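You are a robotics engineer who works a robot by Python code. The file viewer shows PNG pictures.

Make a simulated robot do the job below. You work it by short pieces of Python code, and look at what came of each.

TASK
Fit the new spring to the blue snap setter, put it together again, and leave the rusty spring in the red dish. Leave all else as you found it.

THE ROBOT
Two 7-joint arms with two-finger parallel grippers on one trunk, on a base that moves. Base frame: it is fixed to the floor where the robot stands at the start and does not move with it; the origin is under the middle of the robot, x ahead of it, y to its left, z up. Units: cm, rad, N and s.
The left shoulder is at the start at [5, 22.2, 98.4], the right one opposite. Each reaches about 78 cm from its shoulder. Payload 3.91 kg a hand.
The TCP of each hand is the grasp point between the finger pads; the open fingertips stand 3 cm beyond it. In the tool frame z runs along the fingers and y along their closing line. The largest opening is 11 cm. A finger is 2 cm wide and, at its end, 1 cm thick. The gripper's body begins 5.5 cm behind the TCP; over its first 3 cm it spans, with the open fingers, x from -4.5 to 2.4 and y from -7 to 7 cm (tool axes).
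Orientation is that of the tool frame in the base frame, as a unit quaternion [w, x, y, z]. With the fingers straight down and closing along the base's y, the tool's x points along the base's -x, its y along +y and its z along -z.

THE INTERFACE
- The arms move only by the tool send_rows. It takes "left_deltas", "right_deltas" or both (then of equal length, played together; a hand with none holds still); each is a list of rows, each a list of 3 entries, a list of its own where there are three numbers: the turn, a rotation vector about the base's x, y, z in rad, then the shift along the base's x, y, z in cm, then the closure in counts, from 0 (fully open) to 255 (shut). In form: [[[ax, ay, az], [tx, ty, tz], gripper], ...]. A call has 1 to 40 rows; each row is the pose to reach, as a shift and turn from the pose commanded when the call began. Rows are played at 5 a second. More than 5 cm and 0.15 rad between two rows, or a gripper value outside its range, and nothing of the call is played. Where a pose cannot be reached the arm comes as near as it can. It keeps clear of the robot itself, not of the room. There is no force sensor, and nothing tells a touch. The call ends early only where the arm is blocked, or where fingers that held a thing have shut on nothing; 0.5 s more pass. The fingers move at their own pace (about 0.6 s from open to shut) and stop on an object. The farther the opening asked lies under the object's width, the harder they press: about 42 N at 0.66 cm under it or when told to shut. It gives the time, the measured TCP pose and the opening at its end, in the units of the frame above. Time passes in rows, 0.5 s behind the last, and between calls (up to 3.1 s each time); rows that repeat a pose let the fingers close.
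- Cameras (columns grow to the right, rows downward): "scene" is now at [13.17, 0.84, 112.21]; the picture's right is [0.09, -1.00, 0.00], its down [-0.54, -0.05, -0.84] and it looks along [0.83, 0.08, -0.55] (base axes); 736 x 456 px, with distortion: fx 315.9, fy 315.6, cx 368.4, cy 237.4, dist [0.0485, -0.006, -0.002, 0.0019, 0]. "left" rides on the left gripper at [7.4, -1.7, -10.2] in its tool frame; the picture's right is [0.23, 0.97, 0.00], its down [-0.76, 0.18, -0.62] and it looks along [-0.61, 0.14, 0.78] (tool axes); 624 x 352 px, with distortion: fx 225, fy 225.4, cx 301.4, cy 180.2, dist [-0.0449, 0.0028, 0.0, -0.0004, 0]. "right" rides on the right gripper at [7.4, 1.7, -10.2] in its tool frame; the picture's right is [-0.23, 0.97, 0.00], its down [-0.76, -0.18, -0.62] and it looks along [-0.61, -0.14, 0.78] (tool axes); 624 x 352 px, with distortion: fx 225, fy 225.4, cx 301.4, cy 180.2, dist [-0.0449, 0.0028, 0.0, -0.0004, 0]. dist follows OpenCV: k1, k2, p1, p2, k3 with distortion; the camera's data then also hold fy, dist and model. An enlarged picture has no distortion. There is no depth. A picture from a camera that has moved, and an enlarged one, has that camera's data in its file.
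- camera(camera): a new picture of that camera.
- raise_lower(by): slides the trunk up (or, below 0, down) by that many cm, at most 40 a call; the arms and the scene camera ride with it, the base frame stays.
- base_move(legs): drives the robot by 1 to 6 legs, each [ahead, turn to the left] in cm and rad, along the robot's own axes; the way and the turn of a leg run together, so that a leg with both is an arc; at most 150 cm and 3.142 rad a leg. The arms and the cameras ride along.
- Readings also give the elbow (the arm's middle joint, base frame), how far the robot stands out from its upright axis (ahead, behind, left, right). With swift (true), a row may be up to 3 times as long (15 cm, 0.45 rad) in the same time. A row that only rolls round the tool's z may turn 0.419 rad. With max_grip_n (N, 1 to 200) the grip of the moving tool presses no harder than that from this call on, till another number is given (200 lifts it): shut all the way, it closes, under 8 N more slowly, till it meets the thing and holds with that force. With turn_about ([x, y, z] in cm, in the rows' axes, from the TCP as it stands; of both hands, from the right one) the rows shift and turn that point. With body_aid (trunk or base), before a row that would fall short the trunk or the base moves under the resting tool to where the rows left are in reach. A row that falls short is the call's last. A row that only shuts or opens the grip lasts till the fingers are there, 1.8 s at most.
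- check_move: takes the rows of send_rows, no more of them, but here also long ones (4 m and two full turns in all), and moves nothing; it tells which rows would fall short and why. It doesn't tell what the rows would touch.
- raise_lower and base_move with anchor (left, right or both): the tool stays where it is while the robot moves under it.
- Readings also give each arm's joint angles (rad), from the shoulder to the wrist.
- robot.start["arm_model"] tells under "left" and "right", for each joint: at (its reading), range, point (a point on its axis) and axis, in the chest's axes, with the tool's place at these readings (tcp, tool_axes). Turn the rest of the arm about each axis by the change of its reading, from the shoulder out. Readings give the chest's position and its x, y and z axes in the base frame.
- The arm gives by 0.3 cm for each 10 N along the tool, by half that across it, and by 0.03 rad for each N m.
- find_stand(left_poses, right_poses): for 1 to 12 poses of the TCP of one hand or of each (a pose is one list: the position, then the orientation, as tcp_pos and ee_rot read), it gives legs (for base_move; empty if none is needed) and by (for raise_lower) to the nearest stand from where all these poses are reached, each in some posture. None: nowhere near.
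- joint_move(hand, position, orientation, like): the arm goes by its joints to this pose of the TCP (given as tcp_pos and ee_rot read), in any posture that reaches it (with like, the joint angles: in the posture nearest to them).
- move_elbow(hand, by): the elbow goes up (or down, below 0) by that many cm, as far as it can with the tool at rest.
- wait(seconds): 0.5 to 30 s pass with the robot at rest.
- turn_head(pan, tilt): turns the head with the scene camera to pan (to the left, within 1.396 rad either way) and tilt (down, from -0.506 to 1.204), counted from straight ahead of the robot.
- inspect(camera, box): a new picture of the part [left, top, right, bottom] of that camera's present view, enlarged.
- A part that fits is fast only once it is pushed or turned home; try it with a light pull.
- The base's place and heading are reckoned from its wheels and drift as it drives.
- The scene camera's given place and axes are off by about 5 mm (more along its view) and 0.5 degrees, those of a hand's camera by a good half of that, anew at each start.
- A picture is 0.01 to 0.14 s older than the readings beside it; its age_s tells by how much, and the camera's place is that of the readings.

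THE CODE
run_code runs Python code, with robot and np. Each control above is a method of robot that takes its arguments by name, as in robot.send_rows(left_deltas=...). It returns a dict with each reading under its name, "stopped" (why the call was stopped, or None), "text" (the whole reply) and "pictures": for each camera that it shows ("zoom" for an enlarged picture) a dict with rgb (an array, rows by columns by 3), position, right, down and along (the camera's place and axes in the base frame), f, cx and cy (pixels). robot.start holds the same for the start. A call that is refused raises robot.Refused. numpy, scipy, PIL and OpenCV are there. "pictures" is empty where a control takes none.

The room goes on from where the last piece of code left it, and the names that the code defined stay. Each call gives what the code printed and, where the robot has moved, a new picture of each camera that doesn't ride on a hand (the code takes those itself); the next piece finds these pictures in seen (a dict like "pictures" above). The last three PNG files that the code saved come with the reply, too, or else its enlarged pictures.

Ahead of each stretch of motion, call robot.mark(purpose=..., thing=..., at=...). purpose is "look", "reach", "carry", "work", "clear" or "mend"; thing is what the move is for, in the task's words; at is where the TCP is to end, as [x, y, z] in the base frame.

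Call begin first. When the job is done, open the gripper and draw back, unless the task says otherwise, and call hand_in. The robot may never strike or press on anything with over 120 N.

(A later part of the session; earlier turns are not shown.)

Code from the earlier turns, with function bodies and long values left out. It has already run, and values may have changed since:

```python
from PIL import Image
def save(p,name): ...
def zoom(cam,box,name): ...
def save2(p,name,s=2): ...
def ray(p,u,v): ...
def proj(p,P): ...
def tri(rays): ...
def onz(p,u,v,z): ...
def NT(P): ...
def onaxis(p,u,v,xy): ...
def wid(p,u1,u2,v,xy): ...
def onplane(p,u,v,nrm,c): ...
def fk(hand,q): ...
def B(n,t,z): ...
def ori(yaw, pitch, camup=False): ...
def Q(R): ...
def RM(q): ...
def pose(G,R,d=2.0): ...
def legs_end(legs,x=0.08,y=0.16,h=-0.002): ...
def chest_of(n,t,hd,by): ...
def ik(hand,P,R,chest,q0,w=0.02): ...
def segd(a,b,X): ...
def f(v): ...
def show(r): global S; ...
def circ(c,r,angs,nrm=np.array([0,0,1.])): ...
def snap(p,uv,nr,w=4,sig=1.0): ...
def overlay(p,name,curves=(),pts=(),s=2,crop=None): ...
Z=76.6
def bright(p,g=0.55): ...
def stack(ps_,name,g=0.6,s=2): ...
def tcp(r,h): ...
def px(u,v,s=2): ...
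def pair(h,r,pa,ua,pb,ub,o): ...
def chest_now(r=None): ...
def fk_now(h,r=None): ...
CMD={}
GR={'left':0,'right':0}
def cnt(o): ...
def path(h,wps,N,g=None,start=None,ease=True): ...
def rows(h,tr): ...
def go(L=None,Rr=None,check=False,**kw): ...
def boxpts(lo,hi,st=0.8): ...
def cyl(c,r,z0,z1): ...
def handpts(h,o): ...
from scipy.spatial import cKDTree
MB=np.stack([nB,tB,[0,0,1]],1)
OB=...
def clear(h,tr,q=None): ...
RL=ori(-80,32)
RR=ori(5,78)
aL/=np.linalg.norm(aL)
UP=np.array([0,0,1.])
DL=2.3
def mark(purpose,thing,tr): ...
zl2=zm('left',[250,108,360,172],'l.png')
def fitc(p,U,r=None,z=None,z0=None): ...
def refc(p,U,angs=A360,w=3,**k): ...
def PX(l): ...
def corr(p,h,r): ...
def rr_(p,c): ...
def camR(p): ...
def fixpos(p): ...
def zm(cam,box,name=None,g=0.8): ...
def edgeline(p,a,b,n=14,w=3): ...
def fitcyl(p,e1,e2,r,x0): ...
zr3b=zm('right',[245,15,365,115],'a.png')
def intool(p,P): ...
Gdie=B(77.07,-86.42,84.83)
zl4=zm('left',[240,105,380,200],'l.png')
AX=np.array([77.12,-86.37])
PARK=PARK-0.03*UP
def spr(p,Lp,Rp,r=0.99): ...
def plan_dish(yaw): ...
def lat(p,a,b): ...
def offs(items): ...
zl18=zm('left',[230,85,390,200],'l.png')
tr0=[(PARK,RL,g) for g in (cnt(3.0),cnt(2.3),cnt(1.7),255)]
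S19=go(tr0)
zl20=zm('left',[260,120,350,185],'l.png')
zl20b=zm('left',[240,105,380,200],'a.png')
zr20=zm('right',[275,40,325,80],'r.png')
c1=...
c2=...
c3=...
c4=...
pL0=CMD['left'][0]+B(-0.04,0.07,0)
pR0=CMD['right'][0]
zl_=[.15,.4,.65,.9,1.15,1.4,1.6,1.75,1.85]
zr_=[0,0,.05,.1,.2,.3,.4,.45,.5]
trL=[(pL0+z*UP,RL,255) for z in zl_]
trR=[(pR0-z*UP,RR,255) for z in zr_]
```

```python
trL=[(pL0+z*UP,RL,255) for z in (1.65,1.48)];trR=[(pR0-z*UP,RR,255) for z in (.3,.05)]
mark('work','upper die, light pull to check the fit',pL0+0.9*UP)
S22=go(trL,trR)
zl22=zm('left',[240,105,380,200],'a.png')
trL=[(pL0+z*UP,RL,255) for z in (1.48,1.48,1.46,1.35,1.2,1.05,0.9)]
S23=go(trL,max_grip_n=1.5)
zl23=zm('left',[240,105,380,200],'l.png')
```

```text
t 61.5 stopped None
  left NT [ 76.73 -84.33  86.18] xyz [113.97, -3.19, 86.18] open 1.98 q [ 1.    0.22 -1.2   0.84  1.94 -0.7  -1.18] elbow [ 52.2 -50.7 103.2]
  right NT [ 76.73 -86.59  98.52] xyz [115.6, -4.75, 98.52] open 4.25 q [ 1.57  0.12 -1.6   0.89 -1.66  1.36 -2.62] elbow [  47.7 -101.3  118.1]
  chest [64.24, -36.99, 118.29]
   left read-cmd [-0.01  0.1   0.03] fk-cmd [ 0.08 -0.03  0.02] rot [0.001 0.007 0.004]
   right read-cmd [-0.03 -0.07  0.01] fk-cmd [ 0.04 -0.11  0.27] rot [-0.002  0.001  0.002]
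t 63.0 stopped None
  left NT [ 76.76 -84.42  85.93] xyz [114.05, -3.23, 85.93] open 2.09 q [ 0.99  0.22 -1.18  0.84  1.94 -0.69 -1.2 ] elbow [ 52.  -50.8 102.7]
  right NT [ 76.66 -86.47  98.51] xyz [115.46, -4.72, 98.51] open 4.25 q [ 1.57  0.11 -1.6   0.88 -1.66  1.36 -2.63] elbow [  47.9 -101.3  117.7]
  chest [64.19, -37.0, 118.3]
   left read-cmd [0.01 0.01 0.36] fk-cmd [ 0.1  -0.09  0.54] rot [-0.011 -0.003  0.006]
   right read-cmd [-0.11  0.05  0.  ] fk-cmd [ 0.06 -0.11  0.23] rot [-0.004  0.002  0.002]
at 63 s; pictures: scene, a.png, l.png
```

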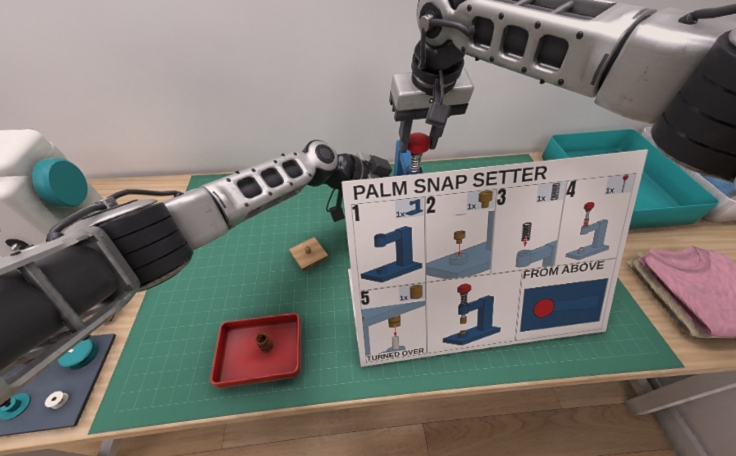

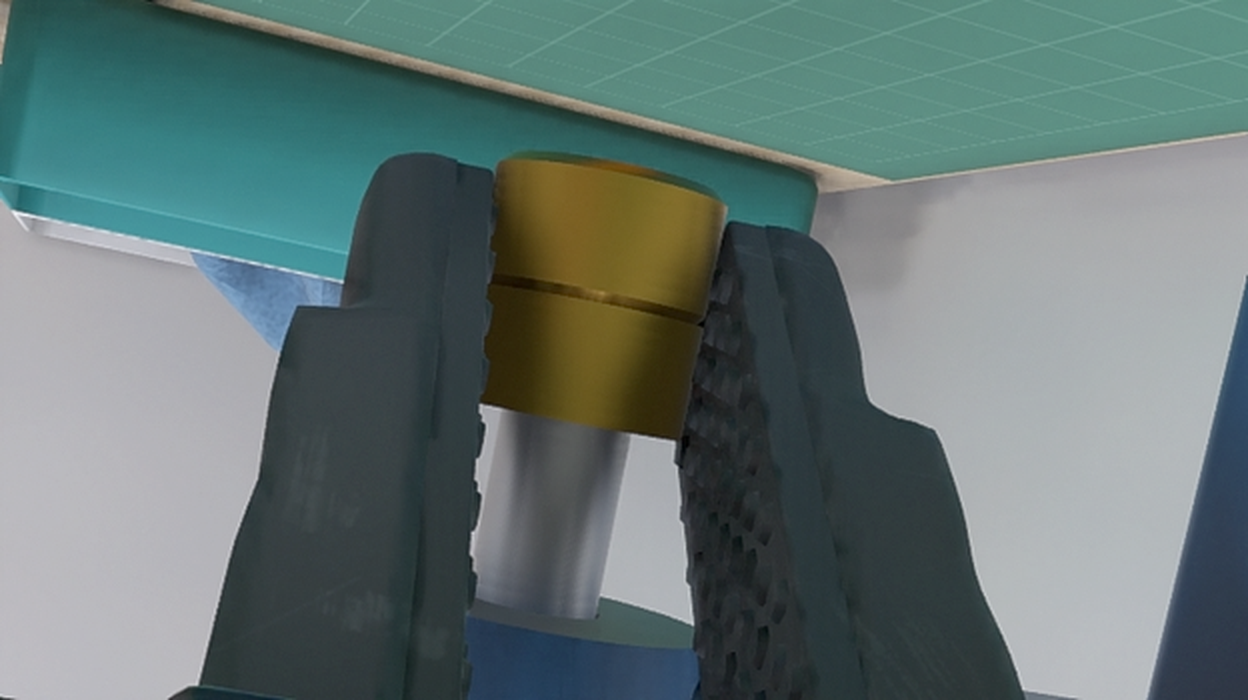

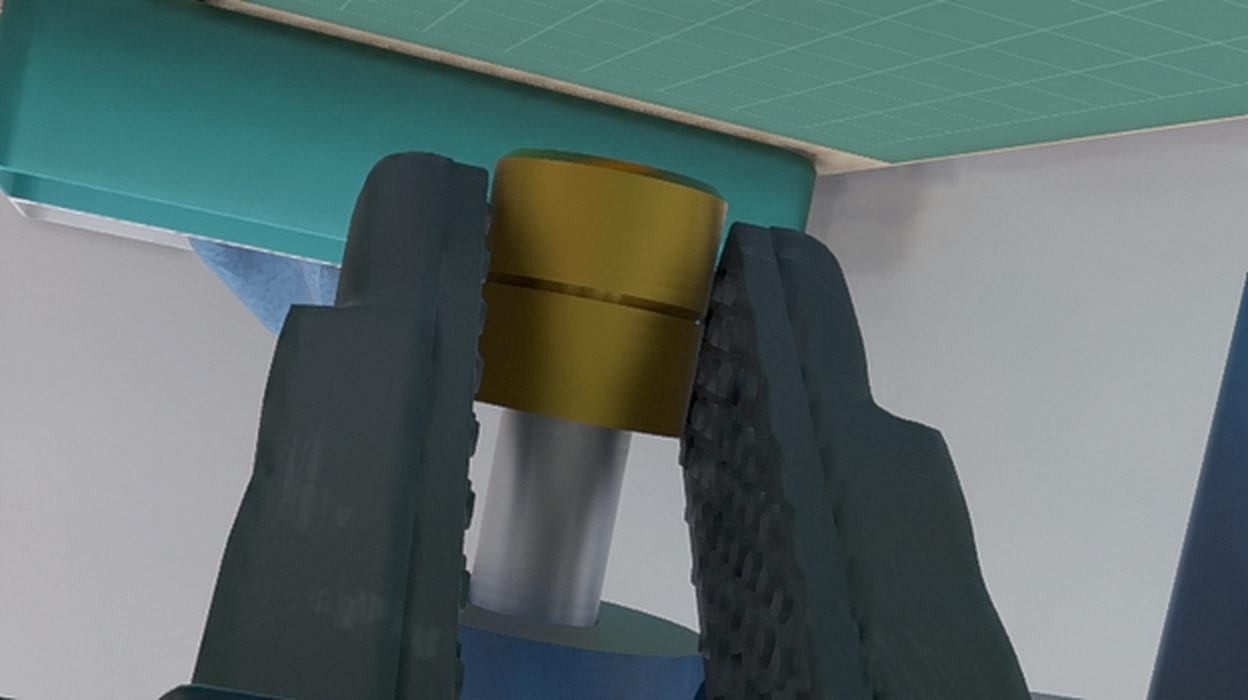

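```python
pL1=pL0+1.3*UP;pR1=CMD['right'][0]
relL=[(pL1,RL,g) for g in (cnt(2.4),cnt(3.3),cnt(4.2))];relR=[(pR1,RR,g) for g in (cnt(4.5),cnt(5.4),cnt(6.3))]
GR['left']=cnt(4.2);GR['right']=cnt(6.3)
trL=relL+path('left',[(Gdie-4*aL+1.3*UP-DL*RL[:,2],RL)],5,start=(pL1,RL))
trR=relR+path('right',[(pR1+4.2*UP,RR)],5)
mark('clear','snap setter',trL)
S24=go(trL,trR,max_grip_n=200)
zl24=zm('left',[250,108,360,172]);stack([zl2,zl24],'l.png',.8); zl24c=zm('left',[215,30,450,215],'a.png');zs24=zm('scene',[385,122,450,185],'s.png')
```

```text
t 65.3 stopped None
  left NT [ 75.99 -80.68  87.33] xyz [110.83, -1.19, 87.33] open 4.17 q [ 0.98  0.38 -1.19  1.05  1.9  -0.69 -1.1 ] elbow [ 52. -46. 103.]
  right NT [ 76.7  -86.65 102.87] xyz [115.62, -4.82, 102.87] open 6.35 q [ 1.63  0.12 -1.57  0.89 -1.63  1.43 -2.63] elbow [  47.7 -101.1  119.9]
  chest [64.23, -37.0, 118.29]
   left read-cmd [-0.04 -0.12 -0.02] fk-cmd [ 0.03 -0.1   0.12] rot [-0.003 -0.004  0.006]
   right read-cmd [-0.07 -0.14  0.16] fk-cmd [-0.   -0.16  0.21] rot [-0.001 -0.001  0.002]
at 65 s; pictures: scene, l.png, a.png, s.png
```

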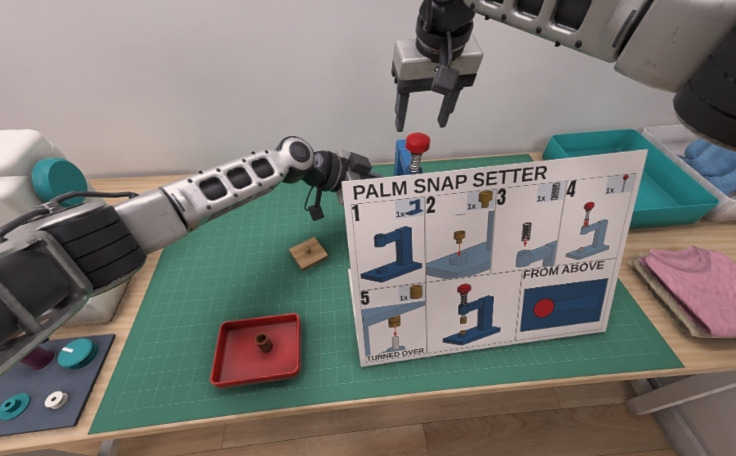

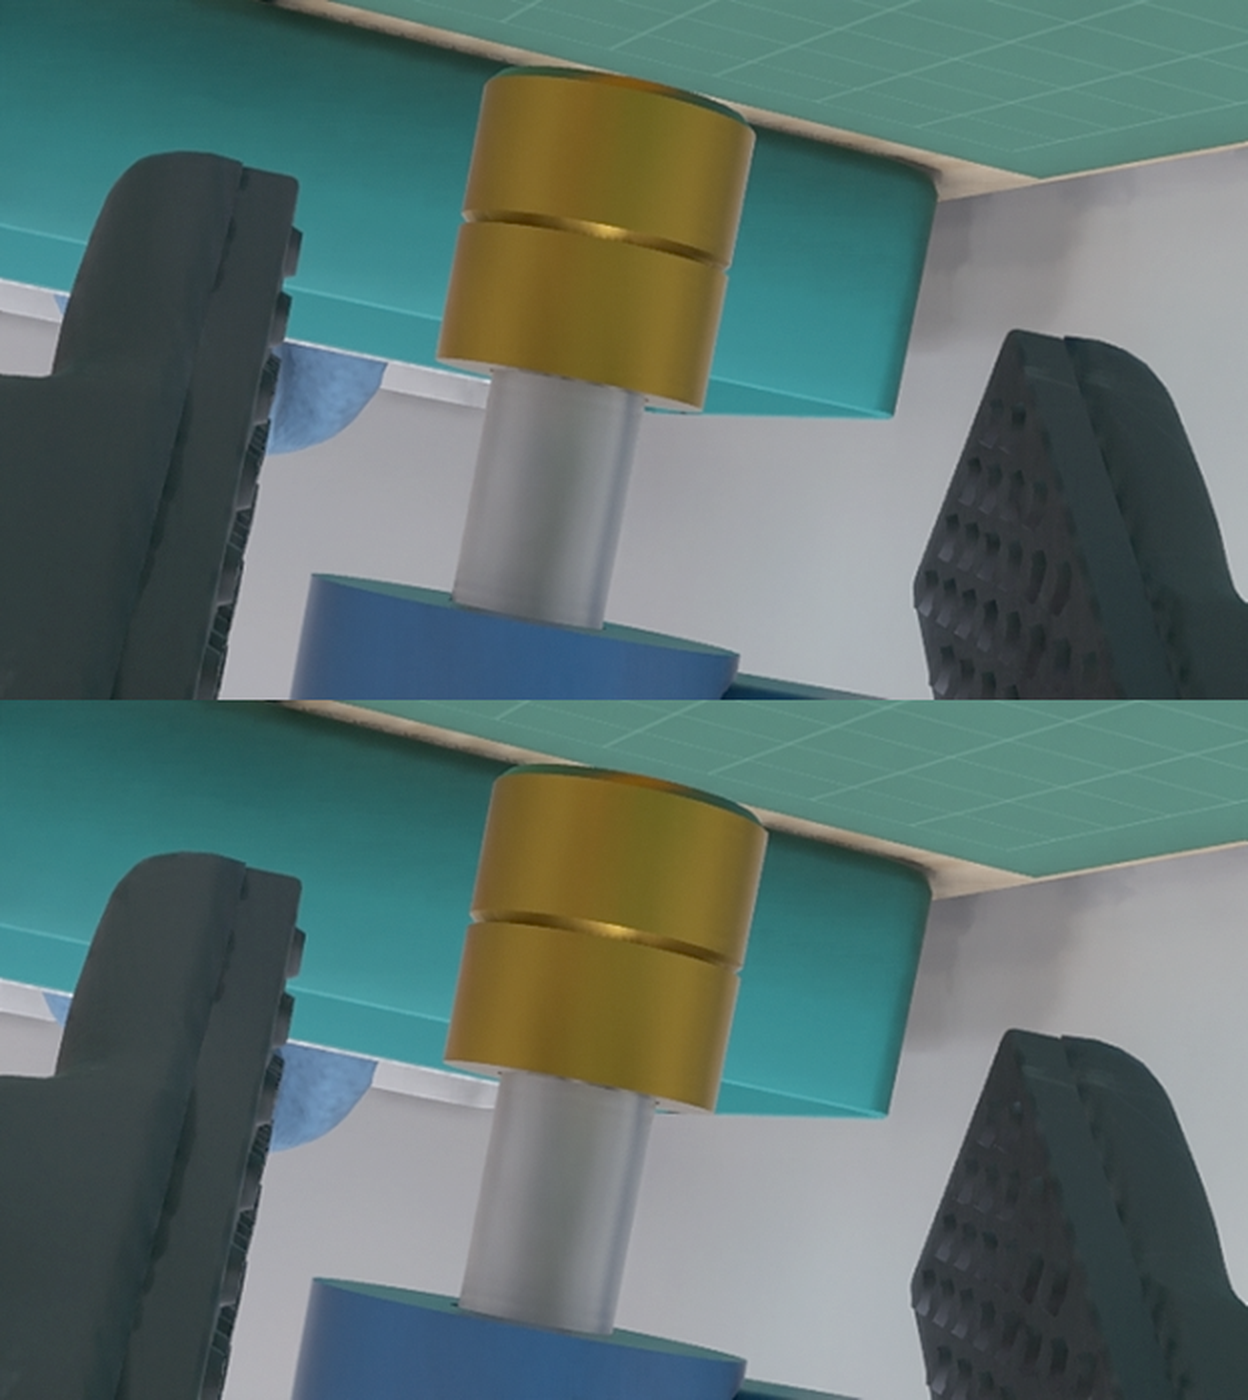

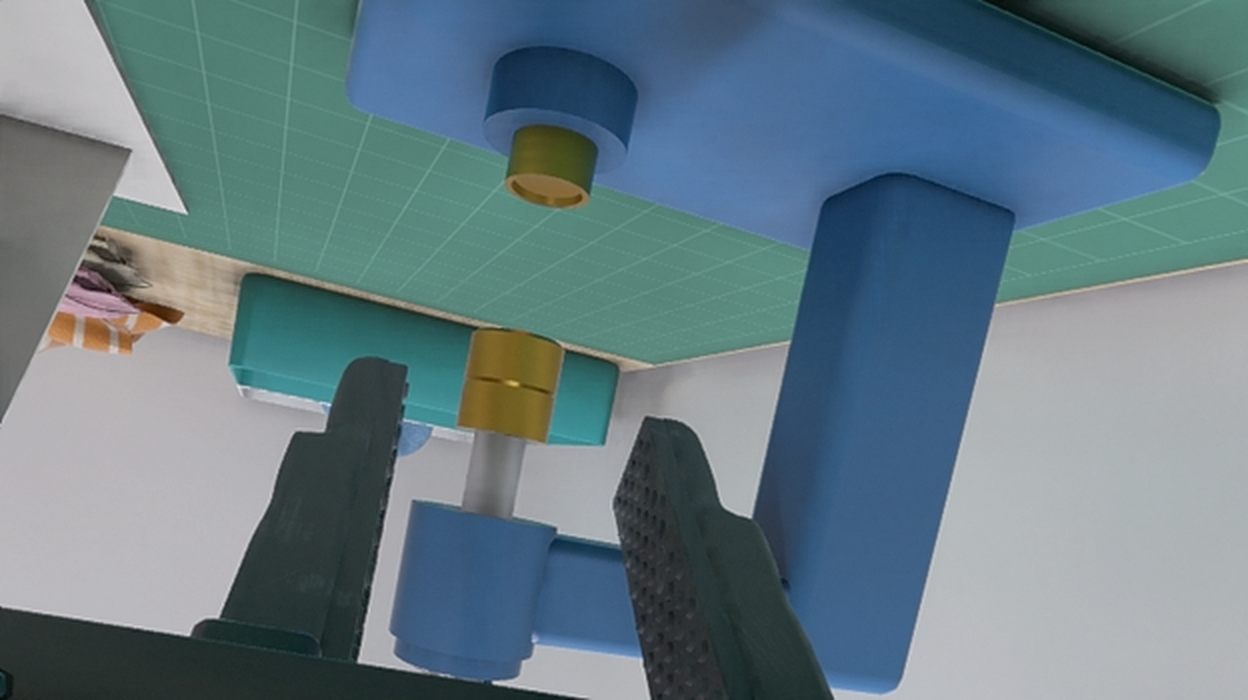

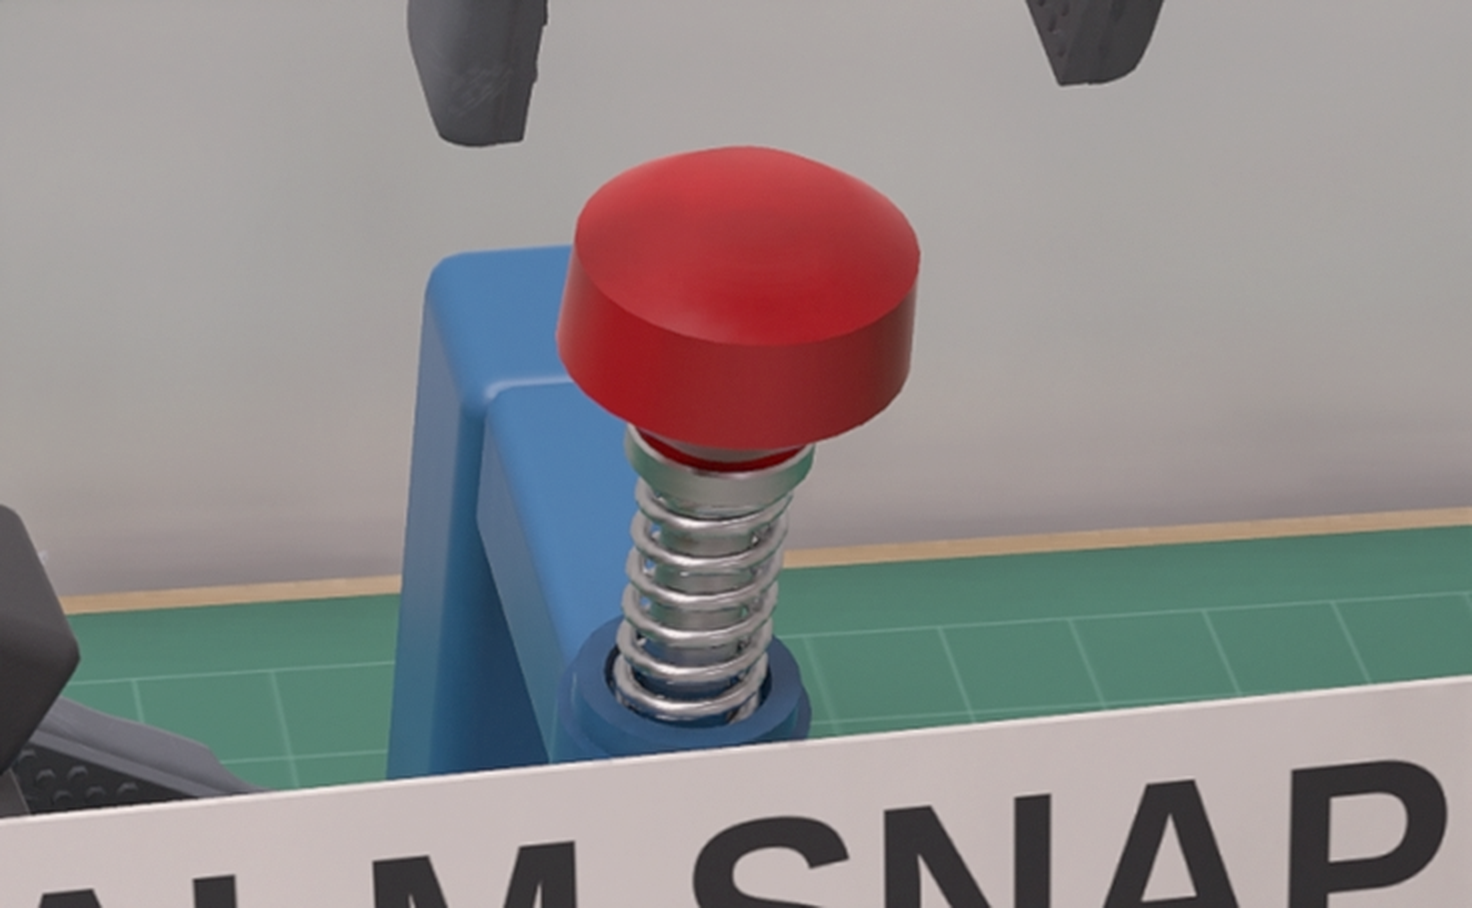

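```python
OB['knob']=cyl(AX,2.15,Z+14,Z+21.5);TR={k:cKDTree(v@MB.T) for k,v in OB.items()}
Rm=ori(-60,48)
trL=path('left',[(CMD['left'][0]-5*aL+3.5*UP,ori(-76,35)),(B(72.5,-66.5,101),Rm)],10,0)
trR=path('right',[(CMD['right'][0]+B(-1,-.5,5),RR),(B(69,-92,114),ori(0,78))],10,0)
clear('left',trL);clear('right',trR);go(trL,trR,check=True)
```

```text
left {'card': (5.7, 'fing', 7), 'frame': (2.8, 'fing', 0), 'knob': (4.2, 'fing', 0), 'newspring': (3.7, 'cam', 0), 'block': (7.6, 'cam', 0), 'machine': (4.0, 'fore', 5), 'die': (5.2, 'fing', 0)} reach 52.2 err 0.0 q [ 1.31  0.93 -1.33  1.79  1.45 -0.9  -0.04]
right {'knob': (2.6, 'fing', 0)} reach 54.6 err 0.0 q [ 1.83  0.43 -1.49  1.34 -1.52  1.65 -2.4 ]
every row is in reach
at 65 s; pictures: scene
```

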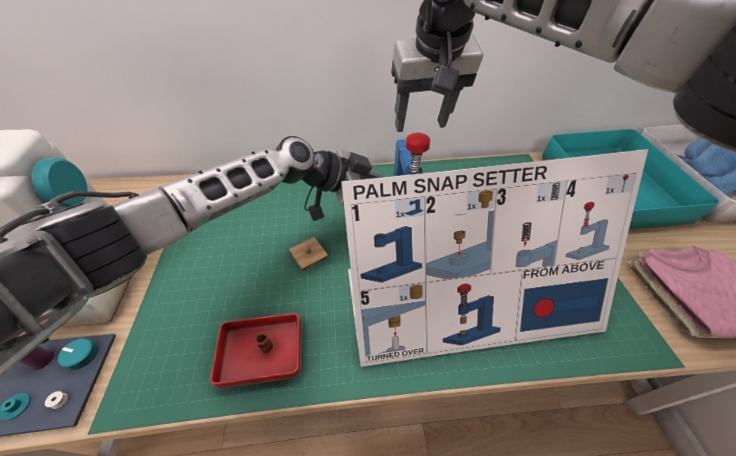

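```python
mark('clear','snap setter',trL)
S25=go(trL,trR)
p=robot.camera(camera='left')['pictures']['left']
uv=proj(p,[B(77.1,-86.4,76.5),B(77.1,-86.4,99),B(90,-82,76.5),B(72,-92,76.5)]);print(uv)
lo=np.clip(uv.min(0)-20,0,None);hi=np.minimum(uv.max(0)+20,[624,352])
z=zm('left',[*lo,*hi]);Image.fromarray(z['rgb']).rotate(180).resize((1248,700),Image.LANCZOS).save('l.png')
z=zm('scene',[190,120,470,400],'s.png',1.0)
```

```text
t 67.9 stopped None
  left NT [ 72.46 -66.32 100.97] xyz [98.03, 6.23, 100.97] open 11.01 q [ 1.36  0.94 -1.4   1.79  1.48 -0.86 -0.04] elbow [ 49.4 -31.8 114.7]
  right NT [ 68.9  -92.23 114.09] xyz [114.23, -14.31, 114.09] open 10.96 q [ 1.83  0.43 -1.49  1.34 -1.52  1.66 -2.41] elbow [  43.4 -110.2  125.4]
  chest [64.1, -36.97, 118.26]
   left read-cmd [-0.04  0.18 -0.03] fk-cmd [0.02 0.13 0.01] rot [-0.004 -0.002 -0.   ]
   right read-cmd [-0.1  -0.23  0.09] fk-cmd [-0.15 -0.03  0.05] rot [-0.001  0.003  0.001]
[[268.074  37.222]
 [238.346 174.819]
 [342.353  68.328]
 [224.349  36.731]]
at 68 s; pictures: scene, l.png, s.png
```

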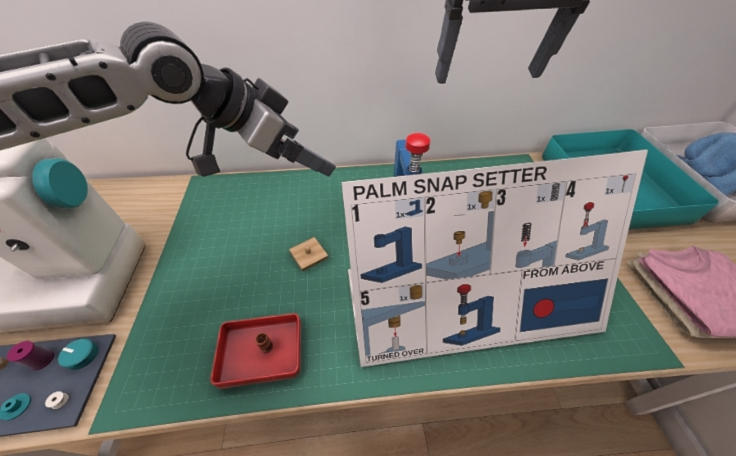

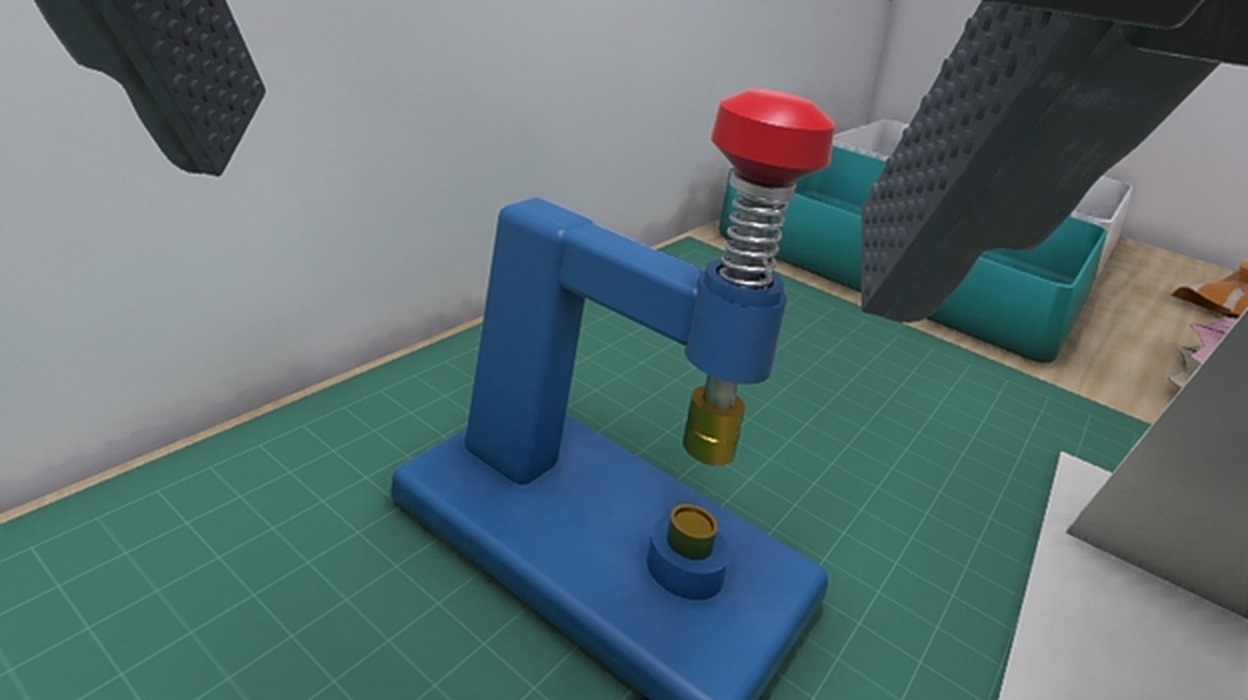

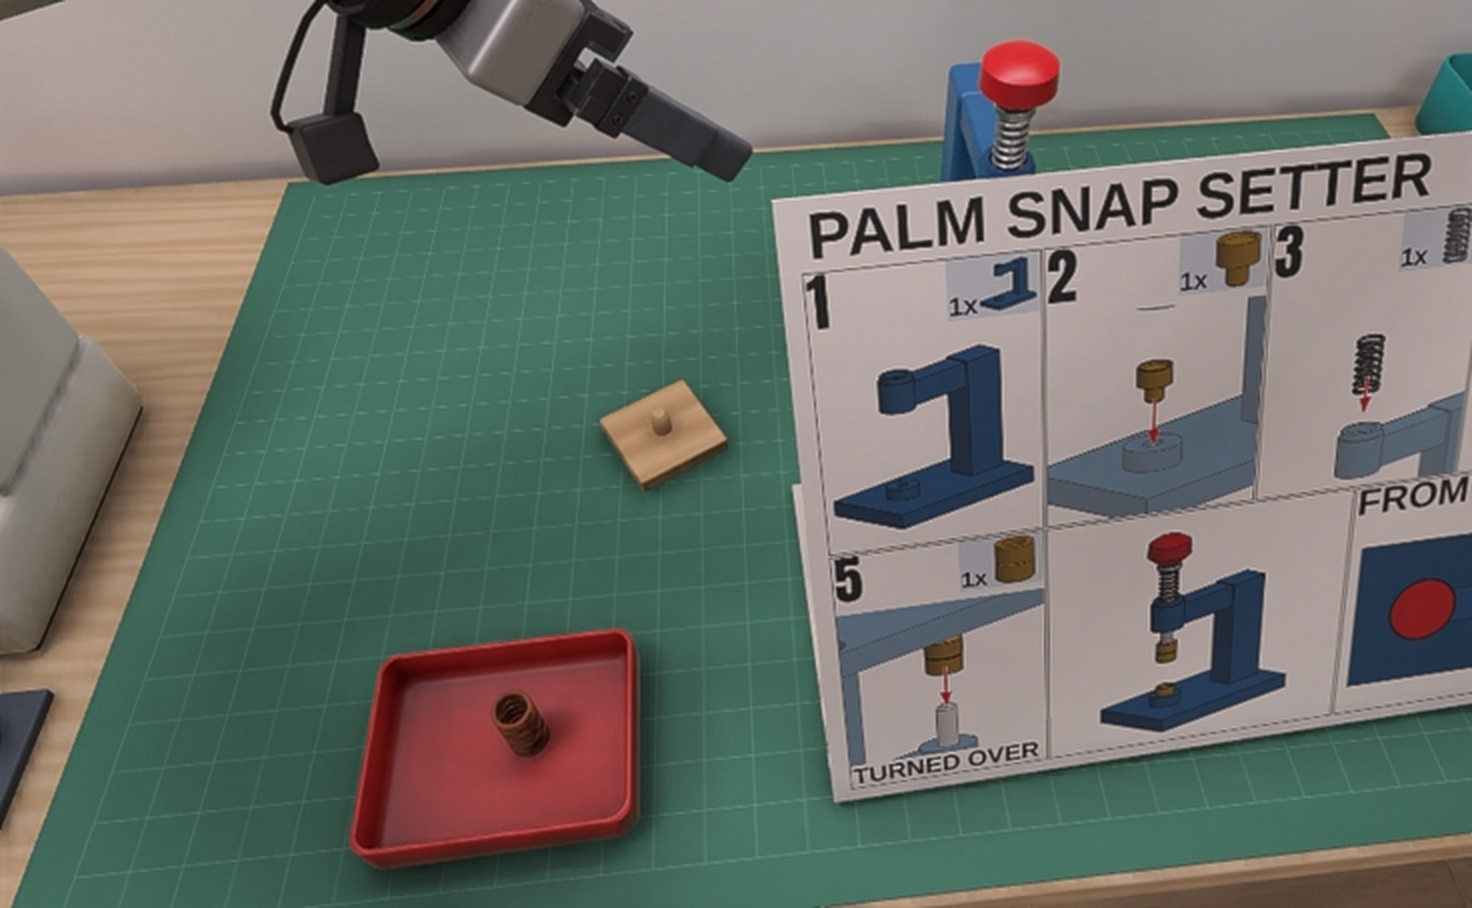

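Request:
hand_in()

```text
Handed in.
```

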